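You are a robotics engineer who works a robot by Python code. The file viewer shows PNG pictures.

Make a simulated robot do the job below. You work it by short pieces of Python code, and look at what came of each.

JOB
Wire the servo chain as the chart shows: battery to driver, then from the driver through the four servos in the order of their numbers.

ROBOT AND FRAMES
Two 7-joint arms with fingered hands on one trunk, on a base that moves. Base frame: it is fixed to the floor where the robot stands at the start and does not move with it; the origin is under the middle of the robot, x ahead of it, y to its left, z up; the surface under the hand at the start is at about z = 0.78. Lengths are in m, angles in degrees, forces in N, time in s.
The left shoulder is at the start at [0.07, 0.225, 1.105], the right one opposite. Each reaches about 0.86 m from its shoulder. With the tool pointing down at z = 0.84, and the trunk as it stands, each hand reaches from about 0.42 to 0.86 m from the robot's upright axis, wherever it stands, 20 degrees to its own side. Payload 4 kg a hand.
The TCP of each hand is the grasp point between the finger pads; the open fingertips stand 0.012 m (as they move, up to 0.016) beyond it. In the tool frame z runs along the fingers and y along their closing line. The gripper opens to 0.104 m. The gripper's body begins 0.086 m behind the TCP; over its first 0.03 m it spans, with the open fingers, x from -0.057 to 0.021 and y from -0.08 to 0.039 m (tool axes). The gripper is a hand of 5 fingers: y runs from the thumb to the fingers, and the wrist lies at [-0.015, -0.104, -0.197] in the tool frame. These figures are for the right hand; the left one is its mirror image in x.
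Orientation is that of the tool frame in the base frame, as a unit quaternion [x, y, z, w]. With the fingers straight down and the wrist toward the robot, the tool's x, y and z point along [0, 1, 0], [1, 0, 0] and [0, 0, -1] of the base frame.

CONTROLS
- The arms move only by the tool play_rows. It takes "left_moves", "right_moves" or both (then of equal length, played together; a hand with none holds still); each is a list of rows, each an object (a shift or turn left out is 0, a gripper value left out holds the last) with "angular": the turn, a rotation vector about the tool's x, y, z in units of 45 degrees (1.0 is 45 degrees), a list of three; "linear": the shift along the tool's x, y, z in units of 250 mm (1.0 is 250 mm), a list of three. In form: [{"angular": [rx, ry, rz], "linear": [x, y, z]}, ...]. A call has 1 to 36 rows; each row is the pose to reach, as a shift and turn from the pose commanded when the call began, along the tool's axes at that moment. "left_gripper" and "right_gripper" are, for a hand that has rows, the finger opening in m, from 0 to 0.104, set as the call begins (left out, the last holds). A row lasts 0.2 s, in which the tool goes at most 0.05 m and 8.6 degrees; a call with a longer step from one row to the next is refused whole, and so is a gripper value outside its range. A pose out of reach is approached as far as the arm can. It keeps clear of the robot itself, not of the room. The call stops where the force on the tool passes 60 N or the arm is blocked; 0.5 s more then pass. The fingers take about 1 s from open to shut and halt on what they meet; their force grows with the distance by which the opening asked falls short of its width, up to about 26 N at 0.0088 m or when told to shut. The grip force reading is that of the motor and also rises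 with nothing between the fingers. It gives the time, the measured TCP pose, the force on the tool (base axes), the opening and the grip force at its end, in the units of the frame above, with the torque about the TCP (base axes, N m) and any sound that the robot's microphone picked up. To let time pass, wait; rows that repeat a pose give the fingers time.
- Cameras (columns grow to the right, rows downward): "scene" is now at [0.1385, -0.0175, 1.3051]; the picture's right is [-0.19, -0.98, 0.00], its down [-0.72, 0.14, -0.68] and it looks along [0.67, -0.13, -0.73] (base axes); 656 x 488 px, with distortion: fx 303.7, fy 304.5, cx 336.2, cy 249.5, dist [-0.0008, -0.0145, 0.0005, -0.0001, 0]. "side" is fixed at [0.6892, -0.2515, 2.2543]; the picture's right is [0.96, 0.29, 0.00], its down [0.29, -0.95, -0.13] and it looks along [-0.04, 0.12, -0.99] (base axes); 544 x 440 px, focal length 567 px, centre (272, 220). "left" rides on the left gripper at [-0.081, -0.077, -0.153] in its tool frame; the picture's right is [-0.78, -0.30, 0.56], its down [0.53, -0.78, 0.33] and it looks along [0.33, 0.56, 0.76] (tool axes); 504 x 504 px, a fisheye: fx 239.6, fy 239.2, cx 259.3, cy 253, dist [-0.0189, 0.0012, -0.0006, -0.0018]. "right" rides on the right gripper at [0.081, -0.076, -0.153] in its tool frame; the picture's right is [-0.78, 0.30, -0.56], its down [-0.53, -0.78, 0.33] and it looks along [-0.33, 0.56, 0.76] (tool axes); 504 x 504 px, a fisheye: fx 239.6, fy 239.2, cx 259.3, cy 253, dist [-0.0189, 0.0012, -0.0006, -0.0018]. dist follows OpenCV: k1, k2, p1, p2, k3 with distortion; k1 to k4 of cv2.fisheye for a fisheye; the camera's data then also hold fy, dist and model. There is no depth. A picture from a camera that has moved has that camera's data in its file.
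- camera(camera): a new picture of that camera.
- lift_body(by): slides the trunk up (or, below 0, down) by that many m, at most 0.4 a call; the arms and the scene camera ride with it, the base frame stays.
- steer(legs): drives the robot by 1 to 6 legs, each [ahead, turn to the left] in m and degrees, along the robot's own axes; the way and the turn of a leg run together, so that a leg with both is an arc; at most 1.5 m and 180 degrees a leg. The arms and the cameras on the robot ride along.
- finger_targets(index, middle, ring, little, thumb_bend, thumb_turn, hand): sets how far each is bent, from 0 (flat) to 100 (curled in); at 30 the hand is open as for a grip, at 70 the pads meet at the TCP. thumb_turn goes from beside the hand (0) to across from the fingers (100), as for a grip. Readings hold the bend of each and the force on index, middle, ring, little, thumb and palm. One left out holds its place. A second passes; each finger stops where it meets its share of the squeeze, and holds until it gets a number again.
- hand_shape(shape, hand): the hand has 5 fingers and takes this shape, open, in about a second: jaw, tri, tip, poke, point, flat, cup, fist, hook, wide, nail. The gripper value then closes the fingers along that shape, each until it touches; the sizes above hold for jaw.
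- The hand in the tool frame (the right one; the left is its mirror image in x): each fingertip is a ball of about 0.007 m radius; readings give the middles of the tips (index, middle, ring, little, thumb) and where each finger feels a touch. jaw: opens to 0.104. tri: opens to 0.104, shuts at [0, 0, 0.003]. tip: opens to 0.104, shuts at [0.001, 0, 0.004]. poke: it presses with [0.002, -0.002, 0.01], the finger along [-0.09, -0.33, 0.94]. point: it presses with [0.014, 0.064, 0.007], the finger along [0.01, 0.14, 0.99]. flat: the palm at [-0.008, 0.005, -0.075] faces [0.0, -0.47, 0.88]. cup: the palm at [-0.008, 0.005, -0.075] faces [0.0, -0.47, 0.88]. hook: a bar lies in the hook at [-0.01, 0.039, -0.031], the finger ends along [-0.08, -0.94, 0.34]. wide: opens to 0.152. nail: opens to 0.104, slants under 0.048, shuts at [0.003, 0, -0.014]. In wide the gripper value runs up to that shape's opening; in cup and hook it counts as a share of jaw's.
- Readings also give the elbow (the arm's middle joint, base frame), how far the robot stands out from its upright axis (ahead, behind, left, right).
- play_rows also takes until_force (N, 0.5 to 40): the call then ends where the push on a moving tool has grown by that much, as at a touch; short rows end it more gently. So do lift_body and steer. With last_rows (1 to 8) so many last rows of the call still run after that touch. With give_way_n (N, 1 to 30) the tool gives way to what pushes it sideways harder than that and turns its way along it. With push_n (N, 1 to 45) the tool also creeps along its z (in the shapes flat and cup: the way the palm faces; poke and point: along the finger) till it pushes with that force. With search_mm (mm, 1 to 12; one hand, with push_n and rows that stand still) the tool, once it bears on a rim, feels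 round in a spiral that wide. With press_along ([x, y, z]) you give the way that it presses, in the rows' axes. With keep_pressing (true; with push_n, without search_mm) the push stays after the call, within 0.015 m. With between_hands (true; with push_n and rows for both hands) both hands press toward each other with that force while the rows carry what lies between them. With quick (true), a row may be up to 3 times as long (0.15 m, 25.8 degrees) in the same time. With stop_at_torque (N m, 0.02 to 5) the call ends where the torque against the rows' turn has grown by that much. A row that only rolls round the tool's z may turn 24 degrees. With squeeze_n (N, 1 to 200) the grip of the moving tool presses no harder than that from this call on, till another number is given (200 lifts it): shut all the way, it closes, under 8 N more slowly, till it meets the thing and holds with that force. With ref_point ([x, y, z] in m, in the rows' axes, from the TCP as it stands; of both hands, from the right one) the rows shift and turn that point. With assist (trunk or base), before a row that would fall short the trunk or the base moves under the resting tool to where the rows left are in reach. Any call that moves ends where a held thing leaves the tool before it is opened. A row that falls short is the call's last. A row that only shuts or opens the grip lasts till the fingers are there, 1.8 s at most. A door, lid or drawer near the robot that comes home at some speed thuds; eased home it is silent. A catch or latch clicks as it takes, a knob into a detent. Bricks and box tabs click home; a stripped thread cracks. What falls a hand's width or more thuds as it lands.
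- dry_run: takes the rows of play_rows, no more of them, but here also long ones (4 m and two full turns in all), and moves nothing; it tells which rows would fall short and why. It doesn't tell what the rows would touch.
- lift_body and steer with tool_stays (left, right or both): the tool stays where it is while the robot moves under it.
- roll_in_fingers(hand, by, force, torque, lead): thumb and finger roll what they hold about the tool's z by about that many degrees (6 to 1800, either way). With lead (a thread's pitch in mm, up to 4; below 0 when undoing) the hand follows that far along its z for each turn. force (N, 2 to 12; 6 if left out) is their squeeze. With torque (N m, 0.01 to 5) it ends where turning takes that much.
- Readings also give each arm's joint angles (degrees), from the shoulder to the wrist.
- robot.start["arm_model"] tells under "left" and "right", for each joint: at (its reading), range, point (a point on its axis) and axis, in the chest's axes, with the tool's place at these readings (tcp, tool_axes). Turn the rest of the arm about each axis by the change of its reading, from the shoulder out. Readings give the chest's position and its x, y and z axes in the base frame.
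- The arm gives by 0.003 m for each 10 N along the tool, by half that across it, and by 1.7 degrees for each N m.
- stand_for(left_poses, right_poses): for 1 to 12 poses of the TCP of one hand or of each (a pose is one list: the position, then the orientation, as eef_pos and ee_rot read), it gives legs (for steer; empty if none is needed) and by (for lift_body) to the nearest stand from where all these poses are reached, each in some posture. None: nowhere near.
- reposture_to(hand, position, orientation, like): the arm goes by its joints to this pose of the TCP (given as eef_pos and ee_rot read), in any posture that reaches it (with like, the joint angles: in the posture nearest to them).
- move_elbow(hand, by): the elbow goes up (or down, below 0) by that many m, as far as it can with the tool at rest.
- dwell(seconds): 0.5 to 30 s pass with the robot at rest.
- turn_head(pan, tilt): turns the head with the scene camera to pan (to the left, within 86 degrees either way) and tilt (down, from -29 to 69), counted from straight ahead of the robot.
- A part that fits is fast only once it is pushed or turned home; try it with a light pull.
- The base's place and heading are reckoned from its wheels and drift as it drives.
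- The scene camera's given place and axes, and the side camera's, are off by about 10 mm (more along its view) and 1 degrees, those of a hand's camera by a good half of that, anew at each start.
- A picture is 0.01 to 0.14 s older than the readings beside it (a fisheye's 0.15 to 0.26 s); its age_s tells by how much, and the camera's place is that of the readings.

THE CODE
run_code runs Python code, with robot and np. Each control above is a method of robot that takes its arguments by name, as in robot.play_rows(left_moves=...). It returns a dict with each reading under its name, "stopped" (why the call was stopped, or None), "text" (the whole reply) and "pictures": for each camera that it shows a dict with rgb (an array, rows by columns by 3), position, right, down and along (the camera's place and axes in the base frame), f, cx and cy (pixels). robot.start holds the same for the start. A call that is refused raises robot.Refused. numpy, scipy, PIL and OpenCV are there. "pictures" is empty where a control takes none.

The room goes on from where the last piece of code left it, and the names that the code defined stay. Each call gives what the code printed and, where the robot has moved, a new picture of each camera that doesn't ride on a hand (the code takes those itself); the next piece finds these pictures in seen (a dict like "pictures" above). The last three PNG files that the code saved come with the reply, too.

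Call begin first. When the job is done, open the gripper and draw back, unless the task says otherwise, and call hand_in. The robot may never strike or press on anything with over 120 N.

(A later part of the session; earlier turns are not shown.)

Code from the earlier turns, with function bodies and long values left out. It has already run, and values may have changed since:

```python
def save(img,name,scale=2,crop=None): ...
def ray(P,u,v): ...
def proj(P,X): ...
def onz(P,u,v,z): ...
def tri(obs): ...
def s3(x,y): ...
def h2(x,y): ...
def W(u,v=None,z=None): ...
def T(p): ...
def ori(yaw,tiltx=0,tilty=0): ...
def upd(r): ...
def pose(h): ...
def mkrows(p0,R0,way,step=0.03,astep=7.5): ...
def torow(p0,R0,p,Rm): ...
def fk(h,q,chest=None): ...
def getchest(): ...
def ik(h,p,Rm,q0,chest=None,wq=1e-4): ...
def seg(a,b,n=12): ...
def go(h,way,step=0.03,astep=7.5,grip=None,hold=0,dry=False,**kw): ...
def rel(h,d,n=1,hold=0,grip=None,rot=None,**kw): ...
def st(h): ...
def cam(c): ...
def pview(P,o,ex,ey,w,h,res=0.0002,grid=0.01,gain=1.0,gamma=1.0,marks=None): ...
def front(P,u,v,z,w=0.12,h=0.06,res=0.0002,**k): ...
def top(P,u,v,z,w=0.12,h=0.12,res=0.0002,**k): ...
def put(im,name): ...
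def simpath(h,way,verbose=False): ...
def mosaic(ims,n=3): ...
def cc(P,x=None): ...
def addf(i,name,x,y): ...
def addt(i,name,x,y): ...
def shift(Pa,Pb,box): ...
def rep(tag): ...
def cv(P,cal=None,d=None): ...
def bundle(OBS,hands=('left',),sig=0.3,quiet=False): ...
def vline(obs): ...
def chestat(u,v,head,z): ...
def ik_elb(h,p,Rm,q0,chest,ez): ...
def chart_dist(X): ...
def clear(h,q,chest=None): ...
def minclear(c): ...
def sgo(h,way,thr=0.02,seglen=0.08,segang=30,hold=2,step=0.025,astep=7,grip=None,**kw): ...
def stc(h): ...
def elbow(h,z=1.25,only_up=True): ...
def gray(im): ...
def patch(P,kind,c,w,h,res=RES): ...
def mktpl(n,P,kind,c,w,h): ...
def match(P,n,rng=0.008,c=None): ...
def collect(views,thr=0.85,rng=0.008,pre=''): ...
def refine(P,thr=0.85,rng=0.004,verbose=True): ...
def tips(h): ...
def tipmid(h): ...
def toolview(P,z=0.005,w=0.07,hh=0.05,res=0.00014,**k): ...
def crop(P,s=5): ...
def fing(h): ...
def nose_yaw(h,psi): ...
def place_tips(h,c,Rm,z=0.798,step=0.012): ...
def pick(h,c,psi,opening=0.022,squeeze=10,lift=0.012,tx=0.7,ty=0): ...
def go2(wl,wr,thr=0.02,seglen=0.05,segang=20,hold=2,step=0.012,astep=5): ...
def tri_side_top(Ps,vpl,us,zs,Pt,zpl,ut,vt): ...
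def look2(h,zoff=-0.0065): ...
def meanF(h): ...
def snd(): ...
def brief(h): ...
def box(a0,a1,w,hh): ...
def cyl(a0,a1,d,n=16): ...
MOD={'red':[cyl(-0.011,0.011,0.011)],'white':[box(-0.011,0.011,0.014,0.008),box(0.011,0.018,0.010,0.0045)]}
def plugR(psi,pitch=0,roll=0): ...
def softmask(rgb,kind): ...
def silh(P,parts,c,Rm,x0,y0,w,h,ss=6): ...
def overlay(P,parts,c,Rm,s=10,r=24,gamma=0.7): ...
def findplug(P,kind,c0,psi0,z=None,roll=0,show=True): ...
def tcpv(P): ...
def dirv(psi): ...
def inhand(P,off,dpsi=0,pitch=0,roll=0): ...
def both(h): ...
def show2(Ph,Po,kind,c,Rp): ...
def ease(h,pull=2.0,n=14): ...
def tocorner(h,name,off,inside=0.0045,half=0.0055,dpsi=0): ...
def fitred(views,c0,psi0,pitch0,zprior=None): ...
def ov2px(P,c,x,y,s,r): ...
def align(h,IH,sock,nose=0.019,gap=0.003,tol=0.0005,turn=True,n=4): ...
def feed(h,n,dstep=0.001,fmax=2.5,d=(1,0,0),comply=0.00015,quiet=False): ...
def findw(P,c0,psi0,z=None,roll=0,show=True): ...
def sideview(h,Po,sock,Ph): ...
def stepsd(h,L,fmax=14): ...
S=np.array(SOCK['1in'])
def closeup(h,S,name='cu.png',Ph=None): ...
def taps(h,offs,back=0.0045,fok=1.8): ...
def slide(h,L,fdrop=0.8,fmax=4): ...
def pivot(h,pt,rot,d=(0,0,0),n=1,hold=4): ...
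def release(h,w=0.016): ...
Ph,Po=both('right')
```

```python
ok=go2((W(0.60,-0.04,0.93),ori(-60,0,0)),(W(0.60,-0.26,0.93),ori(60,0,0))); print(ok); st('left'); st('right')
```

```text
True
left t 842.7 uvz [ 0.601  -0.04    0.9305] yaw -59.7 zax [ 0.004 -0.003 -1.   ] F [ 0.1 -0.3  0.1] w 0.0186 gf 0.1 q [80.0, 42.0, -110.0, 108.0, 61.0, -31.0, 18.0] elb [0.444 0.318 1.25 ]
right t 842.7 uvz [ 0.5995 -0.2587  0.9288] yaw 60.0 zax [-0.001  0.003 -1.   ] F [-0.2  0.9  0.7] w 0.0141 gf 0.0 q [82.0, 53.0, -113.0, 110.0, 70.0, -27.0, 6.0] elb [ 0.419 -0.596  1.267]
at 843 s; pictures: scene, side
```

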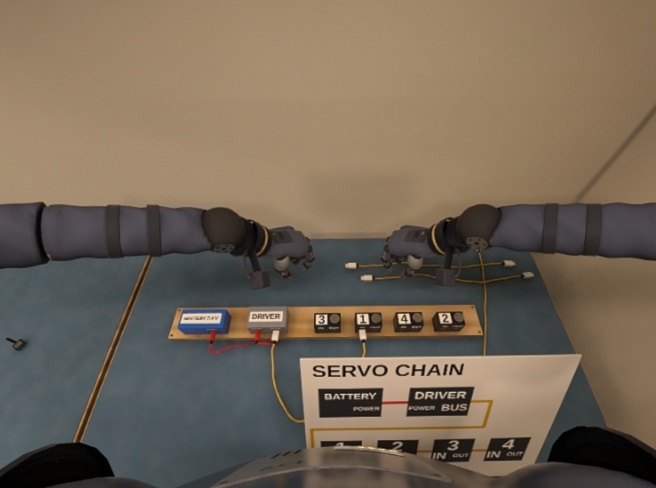

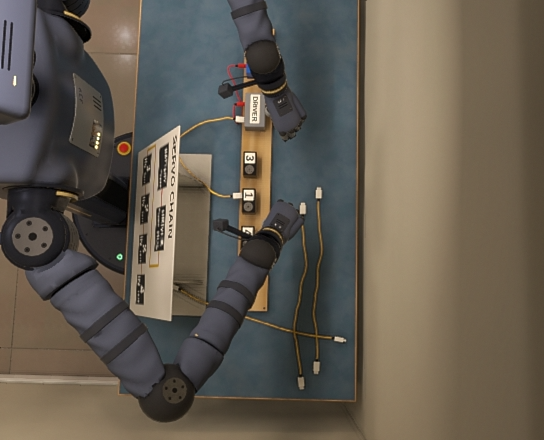

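```python
way=(W(0.68,-0.46,0.89),ori(30,0,0))
print(simpath('right',way))
ok=sgo('right',way); print(ok); st('right')
P=cv(cam('right'))
put(top(P,0.70,-0.56,0.785,0.26,0.2,0.00025,gamma=0.7),'a.png'); save(P['rgb'],'b.png',2)
```

```text
({'up': (0.181, 0.092), 'fore': (0.126, 0.102), 'wrist': (0.149, 0.107), 'cam': (0.093, 0.218)}, array([  78.,   64., -114.,   89.,   85.,  -19.,   -2.]), np.float64(0.0))
True
right t 846.4 uvz [ 0.6783 -0.4617  0.8899] yaw 30.2 zax [ 0.002 -0.004 -1.   ] F [-0.4 -0.8 -0.1] w 0.0141 gf 0.0 q [79.0, 64.0, -115.0, 90.0, 86.0, -18.0, -2.0] elb [ 0.363 -0.633  1.264]
at 846 s; pictures: scene, side, a.png, b.png
```

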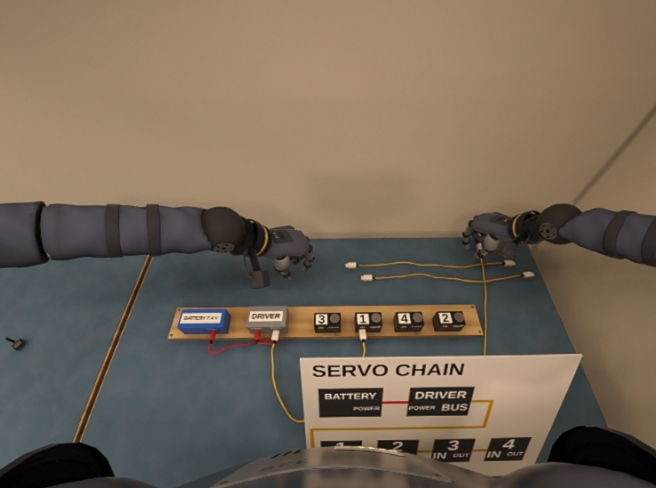

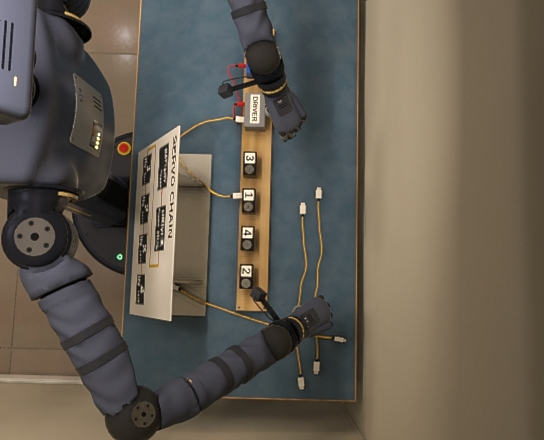

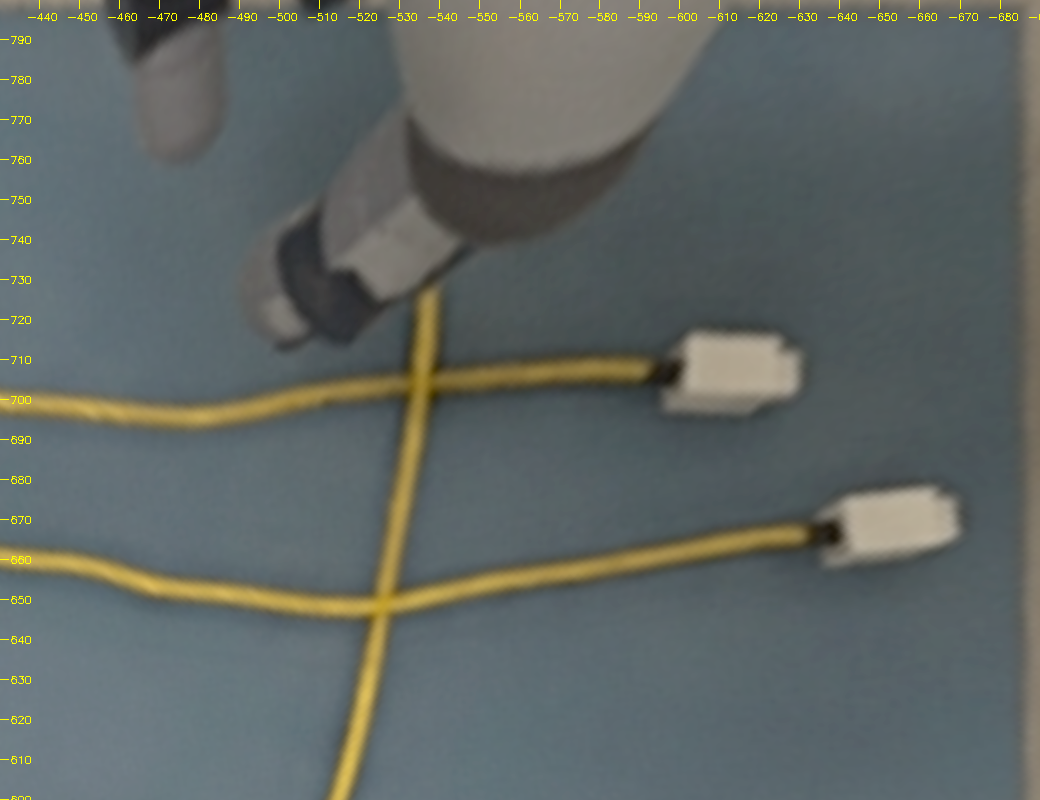

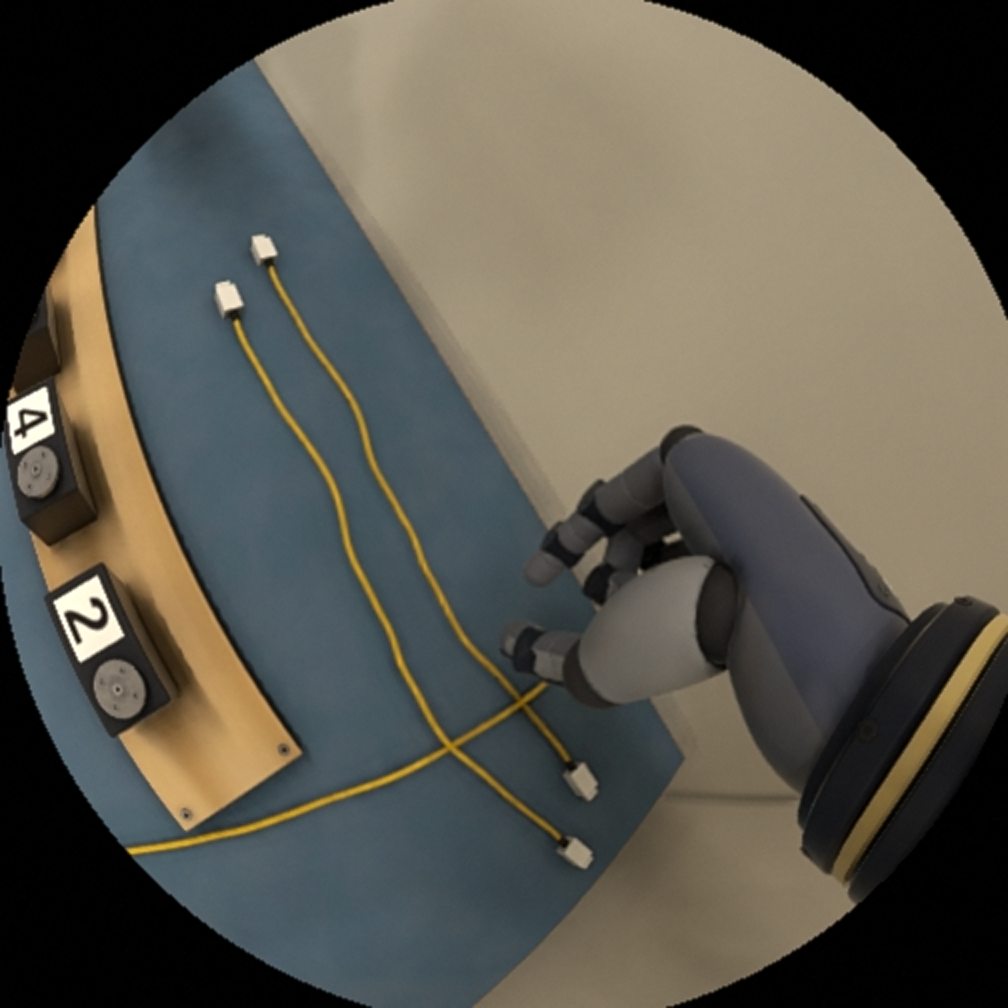

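```python
way=(W(0.70,-0.575,0.83),ori(20,0,0))
print(simpath('right',way))
ok=sgo('right',[(W(0.69,-0.55,0.86),ori(25,0,0)),way]); print(ok); st('right')
P=cv(cam('right'))
put(mosaic([top(P,0.704,-0.535,0.785,0.05,0.05,0.0001,gamma=0.7),top(P,0.648,-0.526,0.785,0.05,0.05,0.0001,gamma=0.7)],2),'a.png'); save(P['rgb'],'b.png',2)
put(top(P,0.72,-0.54,0.785,0.16,0.16,0.0002,gamma=0.7),'c.png')
```

```text
({'up': (0.149, 0.092), 'fore': (0.134, 0.102), 'wrist': (0.181, 0.091), 'cam': (0.168, 0.191)}, array([ 59.,  62., -95.,  65., 118., -20., -39.]), np.float64(0.0))
True
right t 849.0 uvz [ 0.7015 -0.574   0.8313] yaw 19.8 zax [ 0.001  0.001 -1.   ] F [ 0.6 -0.1  0. ] w 0.0141 gf 0.0 q [62.0, 62.0, -101.0, 65.0, 123.0, -18.0, -41.0] elb [ 0.361 -0.626  1.216]
at 849 s; pictures: scene, side, a.png, b.png, c.png
```

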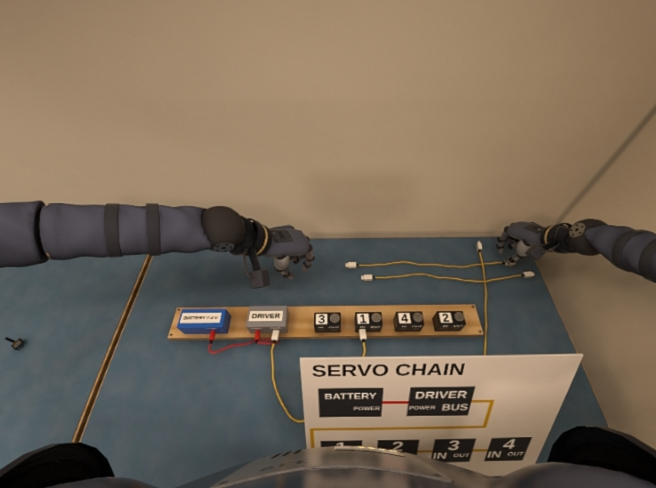

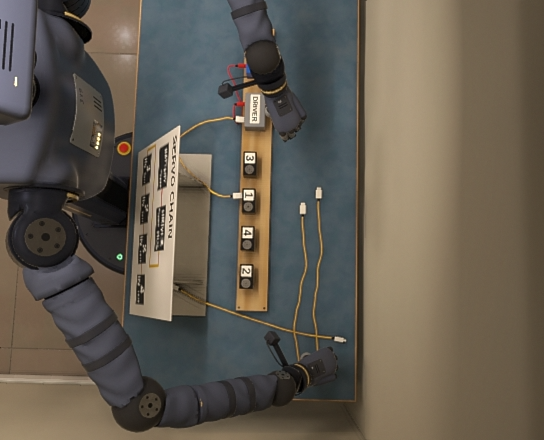

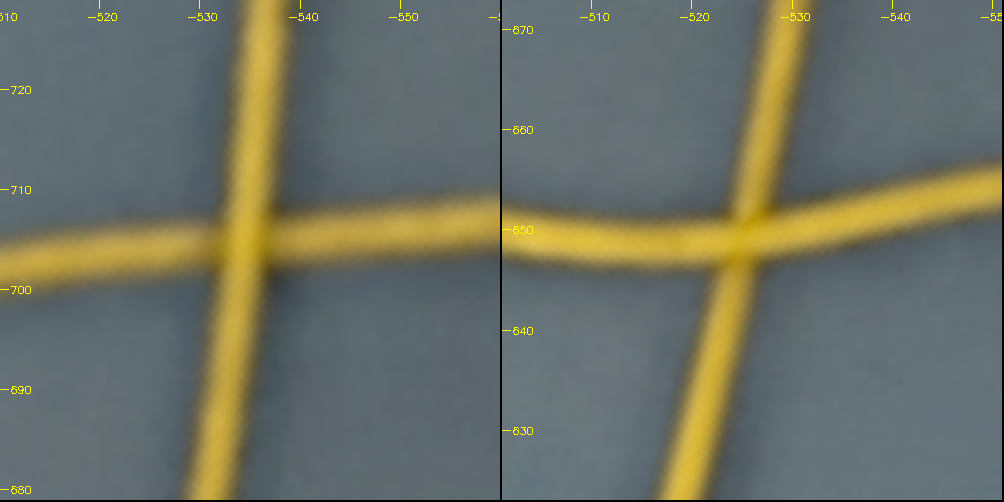

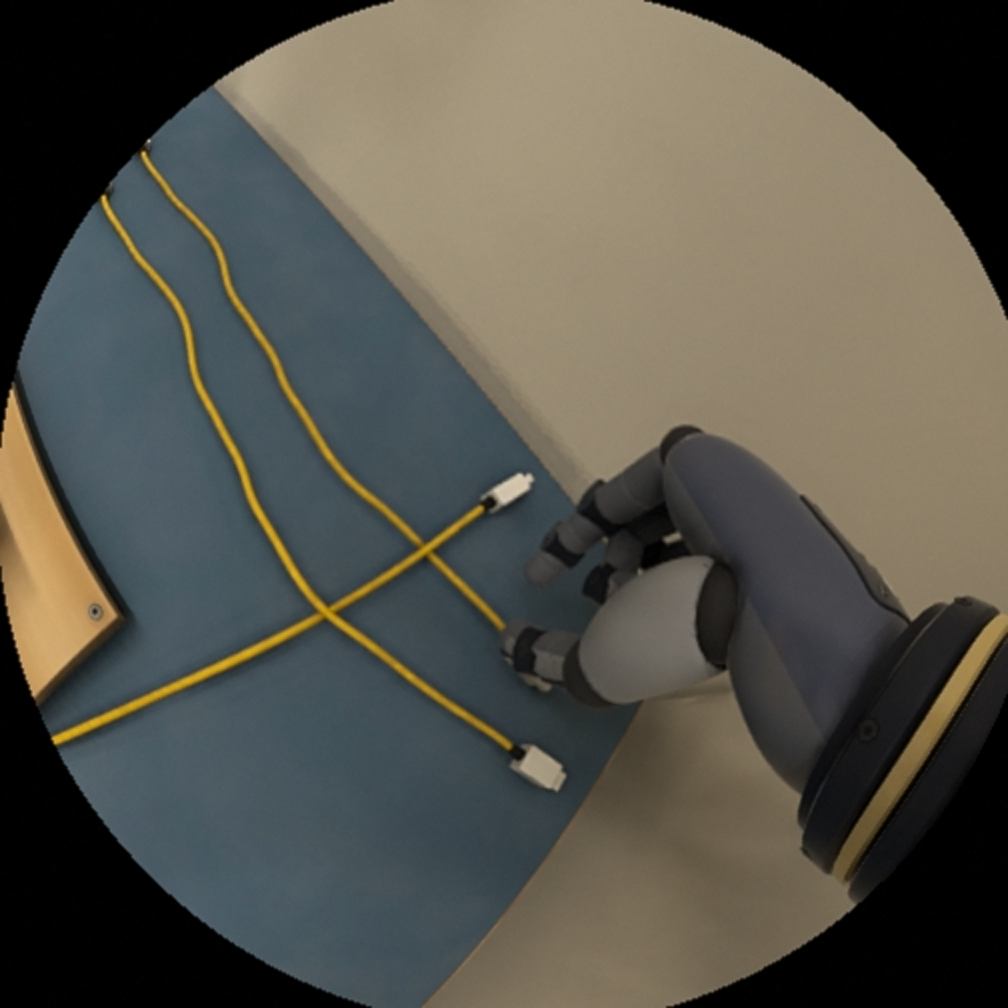

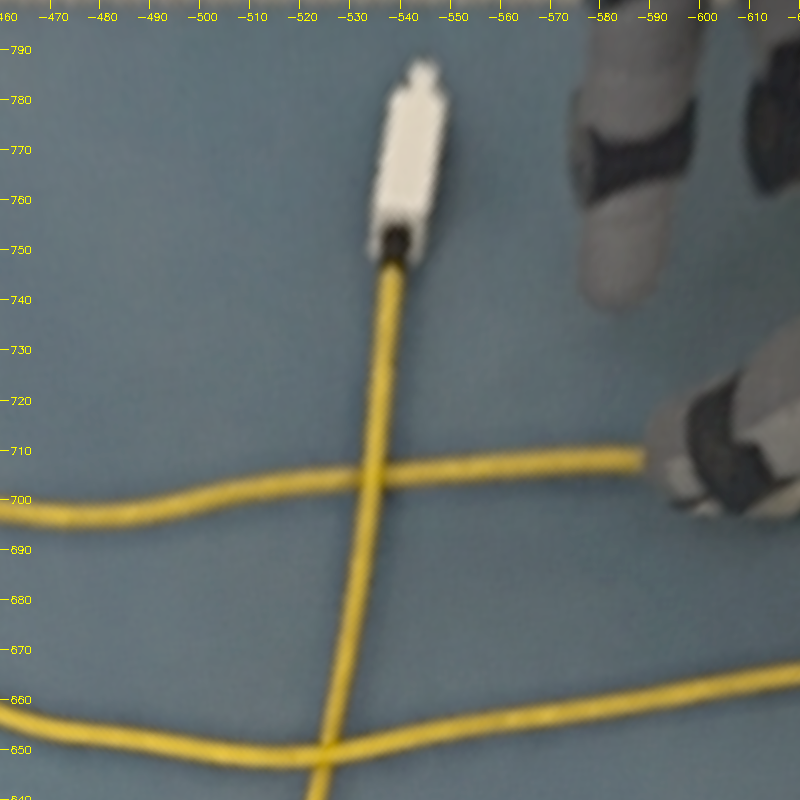

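```python
cR,psiR=findw(P,(0.669,-0.652),-85)
Rm=ori(nose_yaw('right',psiR),0,0)
print(simpath('right',[(W(cR[0],cR[1],0.83),Rm),(W(cR[0],cR[1],0.792),Rm)]))
r=go('right',[(W(cR[0],cR[1],0.83),Rm),(W(cR[0],cR[1],0.788),Rm)],dry=True); print(r['text'] if isinstance(r,dict) else r)
wl=[(W(0.65,-0.15,0.89),ori(-20,0,0)),(W(0.667,-0.21,0.83),ori(0,0,0))]
print(simpath('left',wl))
r=go('left',wl+[(W(0.667,-0.21,0.788),ori(0,0,0))],dry=True); print(r['text'] if isinstance(r,dict) else r)
```

```text
plug [ 0.6682 -0.6505  0.7843] psi -83.9
({'up': (0.144, 0.084), 'fore': (0.133, 0.059), 'wrist': (0.215, 0.056), 'cam': (0.197, 0.169)}, array([ 50.,  63., -93.,  57., 131., -14., -44.]), np.float64(0.0))
every row is in reach
right fingertips at the last pose, as now bent (base frame): [[0.832, -0.443, 0.784], [0.818, -0.457, 0.835], [0.821, -0.475, 0.844], [0.825, -0.486, 0.85], [0.803, -0.455, 0.785]]
({'up': (0.131, 0.289), 'fore': (0.089, 0.217), 'wrist': (0.128, 0.13), 'cam': (0.092, 0.201)}, array([ 55.,  -0., -94.,  70.,  20., -70.,  87.]), np.float64(0.0))
every row is in reach
left fingertips at the last pose, as now bent (base frame): [[0.714, -0.021, 0.784], [0.692, -0.018, 0.835], [0.685, -0.003, 0.843], [0.68, 0.007, 0.849], [0.682, -0.03, 0.785]]
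at 849 s; pictures: scene, side, fit.png
```

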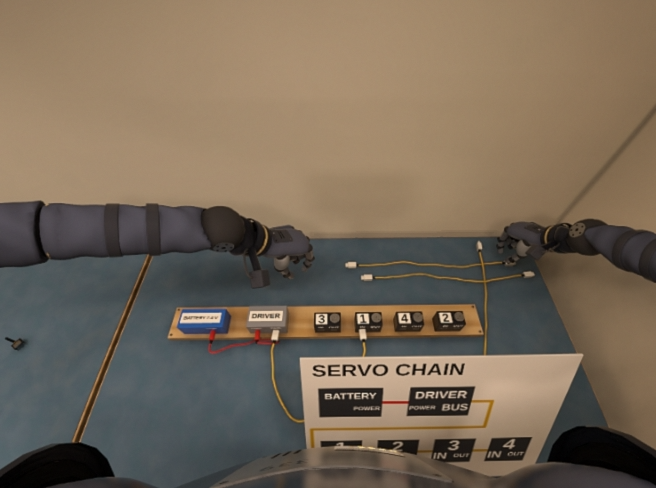

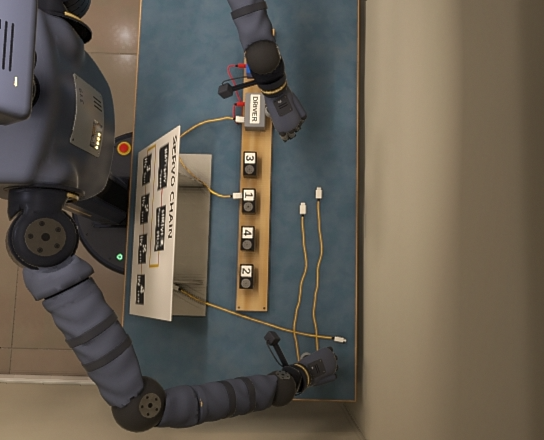

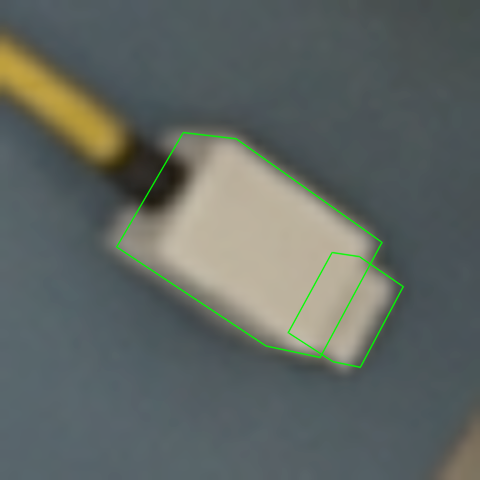

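```python
ok=sgo('right',(W(cR[0],cR[1],0.82),ori(nose_yaw('right',psiR),0,0)),grip=0.024); print(ok); st('right')
P=cv(cam('right')); cR,psiR=findw(P,cR,psiR,show=False); a=overlay(P,MOD['white'],cR,plugR(psiR))
ok=sgo('left',wl,grip=0.024); print(ok); st('left')
P=cv(cam('left')); cL,psiL=findw(P,(0.667,-0.212),90,show=False); b=overlay(P,MOD['white'],cL,plugR(psiL))
put(mosaic([b,a],2),'fit.png')
```

```text
True
right t 850.8 uvz [ 0.6684 -0.6519  0.8208] yaw 6.1 zax [ 0.002  0.001 -1.   ] F [-0.1 -0.6 -0.2] w 0.0209 gf 0.0 q [57.0, 67.0, -99.0, 63.0, 125.0, -14.0, -35.0] elb [ 0.335 -0.642  1.218]
plug [ 0.6684 -0.65    0.7843] psi -81.2
True
left t 855.0 uvz [ 0.668  -0.2107  0.8286] yaw -0.1 zax [ 0.003 -0.    -1.   ] F [ 0.1 -0.7  0.1] w 0.0234 gf 0.0 q [55.0, -0.0, -93.0, 70.0, 19.0, -70.0, 86.0] elb [0.467 0.09  1.111]
plug [ 0.6652 -0.2101  0.7843] psi 87.2
at 855 s; pictures: scene, side, fit.png
```

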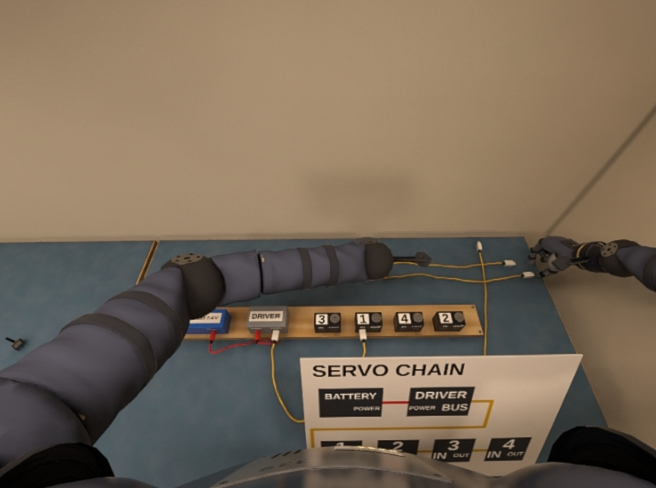

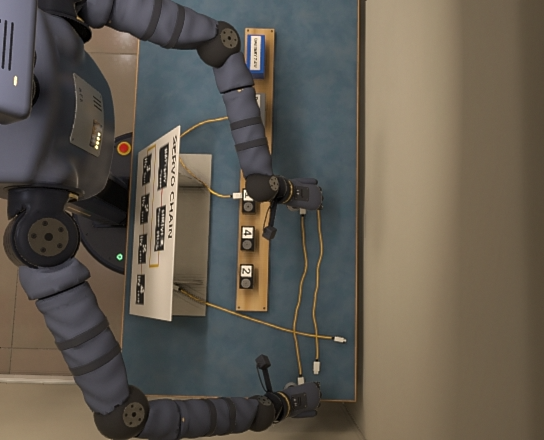

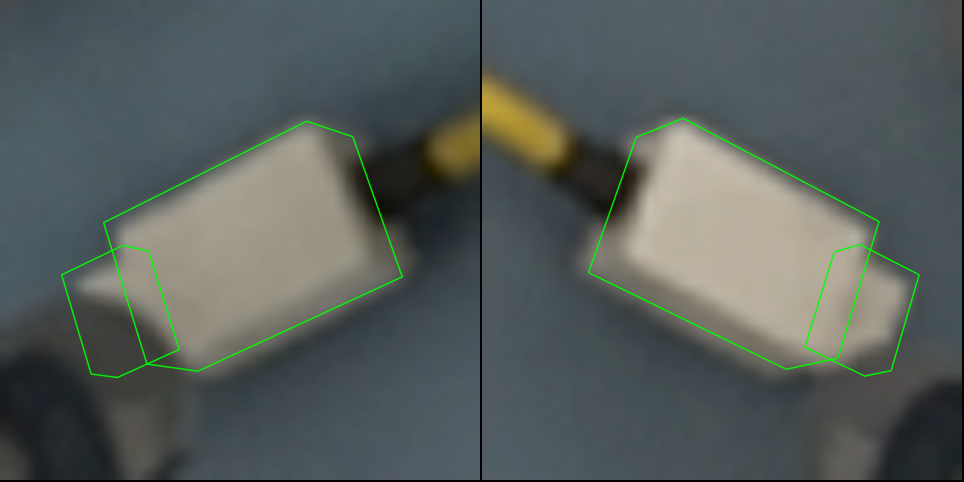

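```python
PL=pick('left',cL-0.0025*dirv(psiL)+[-0.0005,0,0],psiL,opening=0.024,squeeze=7,tx=0)
brief('left')
PR=pick('right',cR-0.0025*dirv(psiR)+[-0.0005,0,0],-82.5,opening=0.024,squeeze=7,tx=0)
brief('right')
IHL=dict(off=(0.002,-0.001,0.008),dpsi=0,pitch=0,roll=0); IHR=dict(off=(0.002,-0.002,0.008),dpsi=0,pitch=0,roll=0)
ims=[]
for h,IHx in (('left',IHL),('right',IHR)):
    P=cv(cam(h)); c,Rp=inhand(P,**IHx); ims.append(overlay(P,MOD['whitefull'],c,Rp,s=9,r=33,gamma=0.6))
put(mosaic(ims,2),'fit.png')
```

```text
STOPPED: stopped in row 12 (left hand): the force on the tool changed by as much as was asked; the commanded pose now lies on the row's line, as far along as the tool got
left t 860.2 uvz [ 0.6651 -0.2141  0.7916] yaw -2.9 zax [-0.008 -0.006 -1.   ] F [-1.2  0.   1.2] w 0.0224 gf 0.0 q [52.0, -2.0, -94.0, 64.0, 17.0, -62.0, 84.0] elb [0.457 0.078 1.096]
  tips [0.0004, 0.0186, 0.0039] [-0.0005, -0.0204, 0.0026] forces [1.7, 0.1, 0.1, 0.0, 0.0, 0.0] bend [60.0, 93.0, 95.0, 96.0, 61.0, 100.0] w 0.0224 gf 0.0 touch [[-0.0028, 0.0201, 0.0129], None, None, None, None]
left t 863.6 uvz [ 0.6669 -0.2129  0.7932] yaw -2.7 zax [-0.003 -0.007 -1.   ] F [ 2.1 -0.5  2.6] w 0.0085 gf 6.9 q [52.0, -2.0, -94.0, 64.0, 17.0, -62.0, 84.0] elb [0.457 0.078 1.096]
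  tips [-0.0012, 0.0136, 0.0047] [0.0005, -0.0104, 0.0027] forces [9.0, 0.1, 0.0, 0.0, 6.3, 0.0] bend [64.0, 100.0, 100.0, 100.0, 67.0, 100.0] w 0.0085 gf 6.9 touch [[-0.0021, 0.0108, 0.0077], None, None, None, [0.0004, -0.0045, 0.0032]]
left t 865.1 uvz [ 0.6669 -0.2128  0.8032] yaw -2.8 zax [-0.008 -0.006 -1.   ] F [-0.2 -0.1 -0.1] w 0.0083 gf 7.1 q [52.0, -1.0, -94.0, 66.0, 18.0, -64.0, 84.0] elb [0.461 0.083 1.098]
  tips [-0.0012, 0.0136, 0.0047] [0.0005, -0.0104, 0.0027] forces [6.8, 0.0, 0.0, 0.0, 6.8, 0.0] bend [64.0, 100.0, 100.0, 100.0, 67.0, 100.0] w 0.0083 gf 7.1 touch [[-0.0016, 0.0084, 0.0041], None, None, None, [-0.0005, -0.0065, 0.0026]]
[ 0.6669 -0.2128  0.8032] F [ 0.08  0.01 -0.01] sep 24.0 tipz 4.7 2.7 ff [6.8, 0.0, 0.0, 0.0, 6.8, 0.0] touch [[-1.6, 8.4, 4.1], [-0.5, -6.5, 2.6]] 
STOPPED: stopped in row 10 (right hand): the force on the tool changed by as much as was asked; the commanded pose now lies on the row's line, as far along as the tool got
right t 870.3 uvz [ 0.6691 -0.6497  0.7914] yaw 7.3 zax [ 0.     0.003 -1.   ] F [ 0.6 -0.3 -0.1] w 0.0216 gf 0.1 q [48.0, 63.0, -90.0, 56.0, 130.0, -16.0, -45.0] elb [ 0.338 -0.627  1.192]
  tips [0.0005, 0.019, 0.0034] [-0.0001, -0.0199, 0.003] forces [0.0, 0.0, 0.0, 0.0, 0.1, 0.0] bend [60.0, 93.0, 95.0, 96.0, 62.0, 100.0] w 0.0216 gf 0.1 touch None
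right t 873.3 uvz [ 0.6687 -0.65    0.7913] yaw 7.5 zax [ 0.002  0.001 -1.   ] F [0.8 0.4 3.5] w 0.0078 gf 6.6 q [48.0, 63.0, -89.0, 56.0, 130.0, -16.0, -46.0] elb [ 0.336 -0.63   1.189]
  tips [0.0016, 0.012, 0.0044] [0.0002, -0.012, 0.0032] forces [9.9, 0.0, 0.0, 0.1, 6.9, 0.1] bend [65.0, 99.0, 100.0, 100.0, 67.0, 100.0] w 0.0078 gf 6.6 touch [[0.0021, 0.0081, 0.0072], None, None, None, [0.0001, -0.0068, 0.0029]]
right t 874.9 uvz [ 0.6685 -0.6477  0.803 ] yaw 7.5 zax [-0.001  0.002 -1.   ] F [-0.6 -0.   0.5] w 0.0078 gf 6.7 q [51.0, 64.0, -92.0, 59.0, 128.0, -15.0, -42.0] elb [ 0.333 -0.632  1.199]
  tips [0.0016, 0.012, 0.0044] [0.0002, -0.012, 0.0032] forces [7.1, 0.0, 0.1, 0.0, 7.0, 0.0] bend [65.0, 100.0, 100.0, 100.0, 67.0, 100.0] w 0.0078 gf 6.7 touch [[0.0011, 0.0069, 0.0041], None, None, None, [-0.0007, -0.0073, 0.0027]]
[ 0.6685 -0.6477  0.803 ] F [ 0.42  0.03 -0.03] sep 24.0 tipz 4.4 3.2 ff [7.1, 0.0, 0.1, 0.0, 7.0, 0.0] touch [[1.1, 6.9, 4.1], [-0.7, -7.3, 2.7]]
at 875 s; pictures: scene, side, pick.png, fit.png
```

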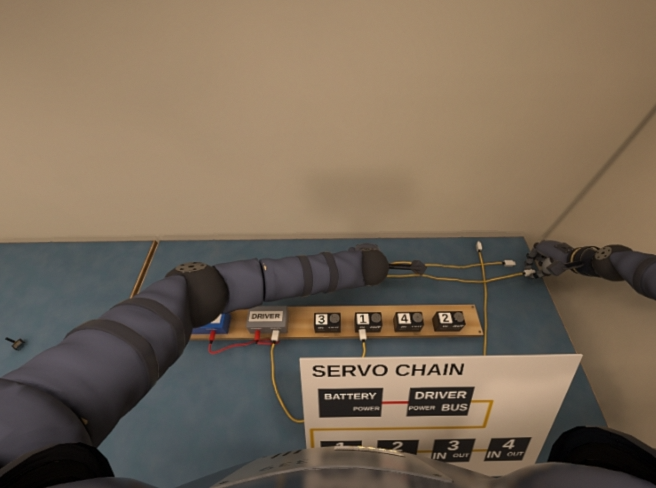

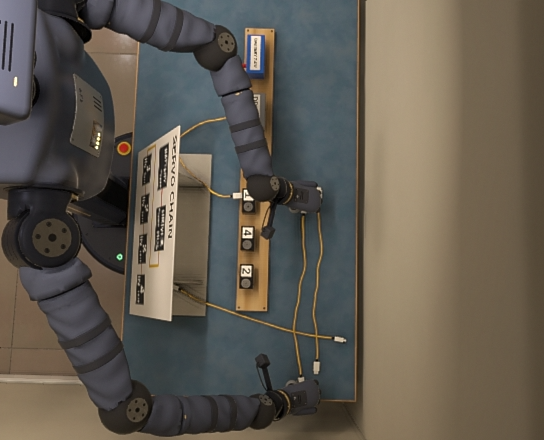

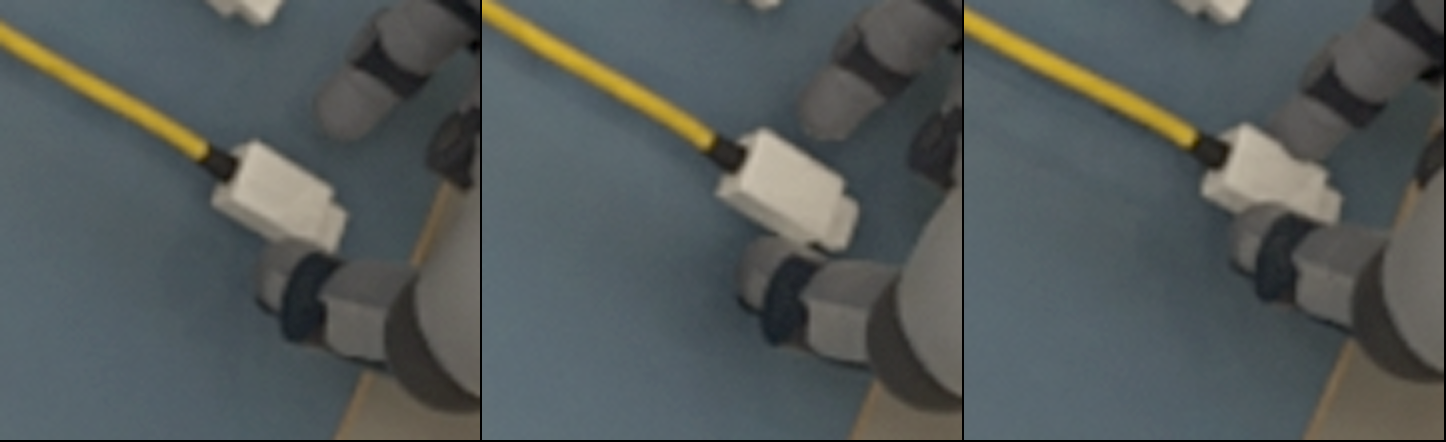

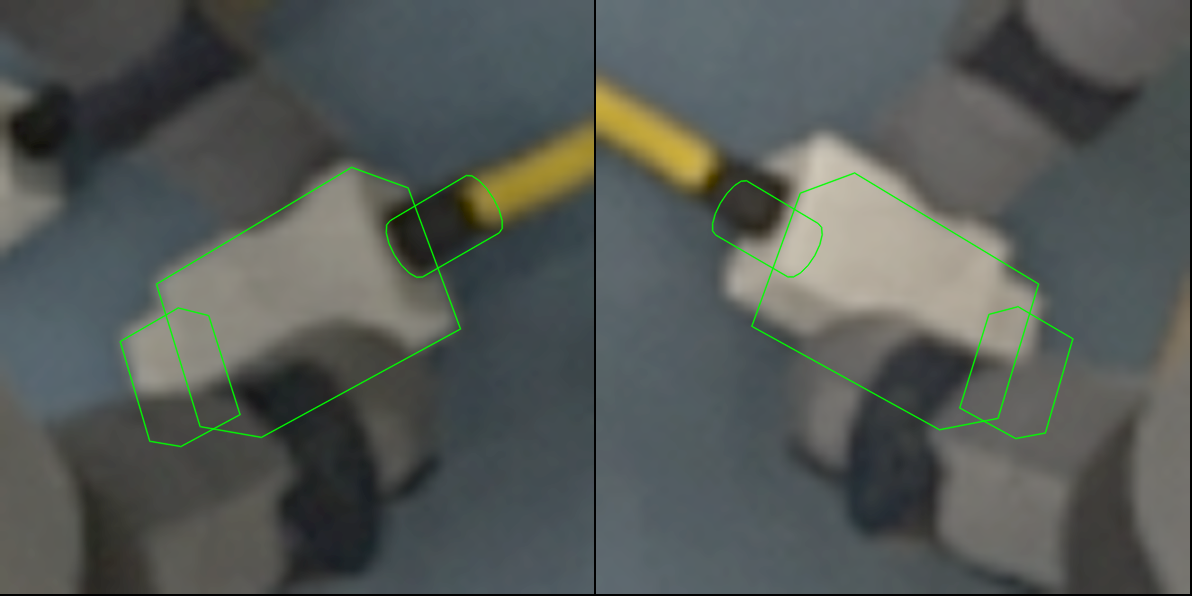

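```python
def regrip(h,shift,opening=0.018,squeeze=7,lift=0.012):
    rel(h,[0,0,-0.02],n=12,until_force=1.5); st(h)
    upd(robot.play_rows(**{h+'_moves':[{}]*4,h+'_gripper':opening}))
    rel(h,[0,0,0.003],n=1,hold=1); rel(h,shift,n=2,hold=3)
    rel(h,[0,0,-0.008],n=6,until_force=2.0)
    upd(robot.play_rows(**{h+'_moves':[{}]*3},push_n=3))
    upd(robot.play_rows(**{h+'_moves':[{}]*8,h+'_gripper':0.0},squeeze_n=squeeze,push_n=3))
    rel(h,[0,0,lift],n=4,hold=3); brief(h)
regrip('right',-0.0035*dirv(-82.5))
IHR=dict(off=(0.002,-0.001,0.008),dpsi=0,pitch=0,roll=0)
ims=[]
for h,IHx in (('left',IHL),('right',IHR)):
    P=cv(cam(h)); c,Rp=inhand(P,**IHx); ims.append(overlay(P,MOD['whitefull'],c,Rp,s=9,r=33,gamma=0.6))
put(mosaic(ims,2),'fit.png')
```

```text
STOPPED: stopped in row 9 (right hand): the force on the tool changed by as much as was asked; the commanded pose now lies on the row's line, as far along as the tool got
right t 877.2 uvz [ 0.6681 -0.6497  0.7923] yaw 7.5 zax [-0.001  0.002 -1.   ] F [-0.6  0.3  1.1] w 0.0078 gf 7.3 q [48.0, 63.0, -89.0, 56.0, 129.0, -16.0, -45.0] elb [ 0.333 -0.626  1.191]
STOPPED: stopped in row 4 (right hand): the force on the tool changed by as much as was asked; the commanded pose now lies on the row's line, as far along as the tool got
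[ 0.6675 -0.6451  0.8035] F [ 0.18  0.36 -0.26] sep 25.1 tipz 4.5 3.3 ff [6.6, 0.0, 0.0, 0.0, 6.6, 0.0] touch [[1.3, 7.4, 3.9], [0.7, -5.8, 3.2]]
at 886 s; pictures: scene, side, fit.png
```

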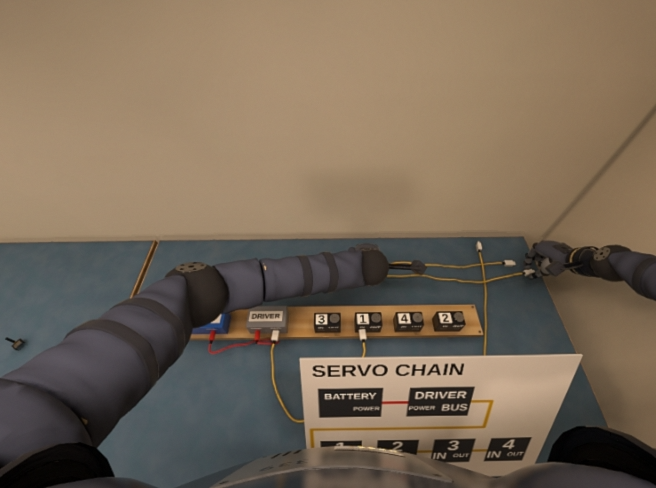

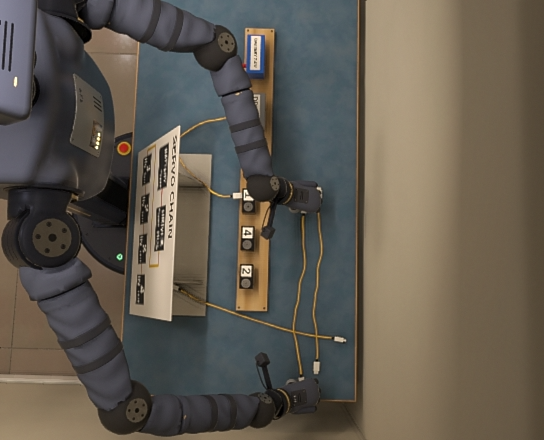

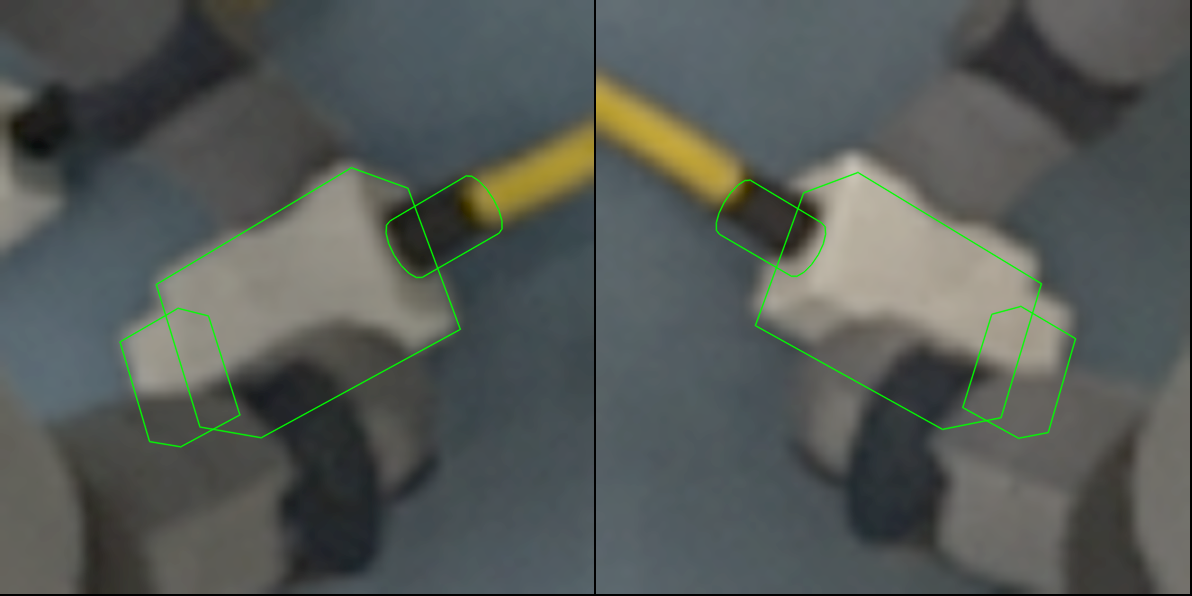

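```python
IHR=dict(off=(0.001,0.0005,0.008),dpsi=0,pitch=0,roll=0)
wl=[(W(0.665,-0.20,0.87),ori(-15,0,0)),(W(0.63,-0.17,0.92),ori(-50,0,0)),(W(0.58,-0.19,0.92),ori(-90,0,0)),(W(0.525,-0.2148,0.868),ori(-90,0,0)),(W(0.49,-0.2148,0.856),ori(-90,0,0)),(W(0.485,-0.2148,0.826),ori(-90,0,0))]
wr=[(W(0.665,-0.61,0.87),ori(20,0,0)),(W(0.63,-0.50,0.92),ori(50,0,0)),(W(0.58,-0.38,0.92),ori(90,0,0)),(W(0.525,-0.3747,0.868),ori(90,0,0)),(W(0.49,-0.3747,0.856),ori(90,0,0)),(W(0.485,-0.3747,0.826),ori(90,0,0))]
for h,w in (('left',wl),('right',wr)):
    print(simpath(h,w)); print(go(h,w,dry=True)['text'][:400])
am=robot.start['arm_model']; print([j['range'] for j in am['left']['joints']] if 'joints' in am['left'] else am['left'])
```

```text
({'up': (0.149, 0.271), 'fore': (0.068, 0.185), 'wrist': (0.073, 0.127), 'cam': (0.011, 0.213)}, array([  59.,   16., -105.,   95.,   59.,  -35.,   -4.]), np.float64(0.0))
every row is in reach
left fingertips at the last pose, as now bent (base frame): [[0.526, -0.09, 0.822], [0.531, -0.073, 0.886], [0.547, -0.067, 0.893], [0.558, -0.062, 0.897], [0.52, -0.067, 0.824]]
({'up': (0.169, 0.067), 'fore': (0.037, 0.068), 'wrist': (0.073, 0.065), 'cam': (0.011, 0.18)}, array([ 52.,  68., -97., 104., 109., -34., -79.]), np.float64(0.0))
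every row is in reach
right fingertips at the last pose, as now bent (base frame): [[0.564, -0.221, 0.821], [0.576, -0.232, 0.884], [0.593, -0.23, 0.891], [0.605, -0.227, 0.896], [0.57, -0.244, 0.822]]
{'at': [63.37, 37.66, -26.53, 113.69, 49.48, -115.15, 38.96], 'range': [[-66.0, 170.0], [-23.0, 147.0], [-147.0, 147.0], [2.0, 144.0], [-164.0, 164.0], [-115.0, 115.0], [-172.0, 172.0]], 'point': [[0.0698, 0.155, 0.0001], [0.0698, 0.225, 0.0001], [0.1399, 0.2855, -0.035], [0.3162, 0.4195, -0.1034], [0.3648, 0.3714, -0.0288], [0.4293, 0.2514, 0.1321], [0.4624, 0.2514, 0.0881]], 'axis': [[0.0, -1.0, 0.0], [0.4481, 0.0, 0.894], [-0.7077, -0.611, 0.3547], [0.2886, -0.7083, -0.6442], [-0.3062, 0.5692, -0.763], [-0.5022, -0.7775, -0.3785], [-0.6019, 0.0, 0.7986]], 'slides': [False, False, False, False, False, False, False], 'tcp': [0.5338, 0.2364, -0.0652], 'tool_axes': [[0.0, 1.0, 0.0], [1.0, 0.0, 0.0001], [0.0001, 0.0, -1.0]]}
at 886 s; pictures: scene, side
```

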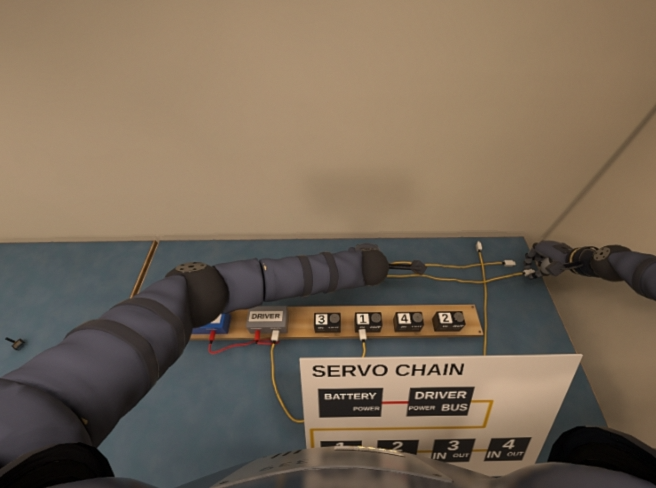

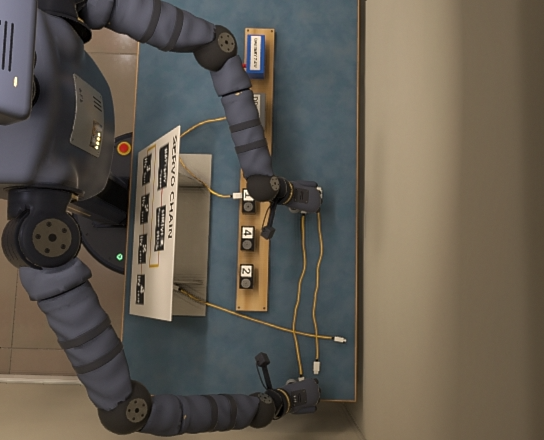

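```python
for k in range(3):
    ok=go2(wl[k],wr[k]); print(ok); brief('left'); brief('right')
    if not ok: break
st('left'); st('right')
put(mosaic([cam('left')['rgb'],cam('right')['rgb']],2),'a.png')
```

```text
True
[ 0.665  -0.1998  0.8707] F [-0.18  0.02 -0.19] sep 24.5 tipz 4.7 3.0 ff [6.8, 0.0, 0.0, 0.0, 6.6, 0.0] touch [[-0.7, 7.8, 4.7], [-1.3, -5.8, 3.8]] 
[ 0.6653 -0.6105  0.8691] F [-0.11  0.21 -0.38] sep 25.1 tipz 4.5 3.3 ff [6.6, 0.1, 0.0, 0.0, 6.6, 0.0] touch [[1.5, 7.5, 3.9], [0.4, -5.8, 3.5]] 
True
[ 0.6296 -0.1698  0.9211] F [ 0.12 -0.33  0.18] sep 24.5 tipz 4.7 3.0 ff [6.8, 0.0, 0.0, 0.1, 6.8, 0.0] touch [[-1.7, 8.2, 3.9], [-1.0, -5.3, 3.3]] 
[ 0.6307 -0.5001  0.9199] F [-0.22  0.01 -0.17] sep 24.2 tipz 4.8 3.5 ff [6.8, 0.0, 0.0, 0.0, 6.9, 0.0] touch [[1.9, 8.1, 3.9], [-0.1, -6.6, 2.5]] 
True
[ 0.5786 -0.1888  0.9197] F [ 0.24 -0.02 -0.01] sep 24.5 tipz 4.7 3.0 ff [6.7, 0.0, 0.0, 0.0, 6.7, 0.0] touch [[-0.9, 7.8, 3.4], [-1.3, -5.8, 2.7]] 
[ 0.5799 -0.38    0.9198] F [-0.24 -0.03 -0.18] sep 23.9 tipz 4.8 2.7 ff [7.1, 0.1, 0.1, 0.0, 7.0, 0.0] touch [[0.8, 7.0, 3.8], [1.2, -6.2, 3.2]] 
left t 899.1 uvz [ 0.5786 -0.1888  0.9197] yaw -89.8 zax [ 0.001  0.004 -1.   ] F [-0.6  1.   0.2] w 0.0083 gf 7.2 q [76.0, 18.0, -104.0, 91.0, 89.0, -36.0, -22.0] elb [0.503 0.191 1.22 ]
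right t 899.1 uvz [ 0.5799 -0.38    0.9198] yaw 89.9 zax [-0.005 -0.009 -1.   ] F [ 0.7  0.7 -0.6] w 0.0066 gf 7.1 q [64.0, 65.0, -90.0, 97.0, 114.0, -52.0, -74.0] elb [ 0.351 -0.635  1.236]
at 899 s; pictures: scene, side, a.png
```

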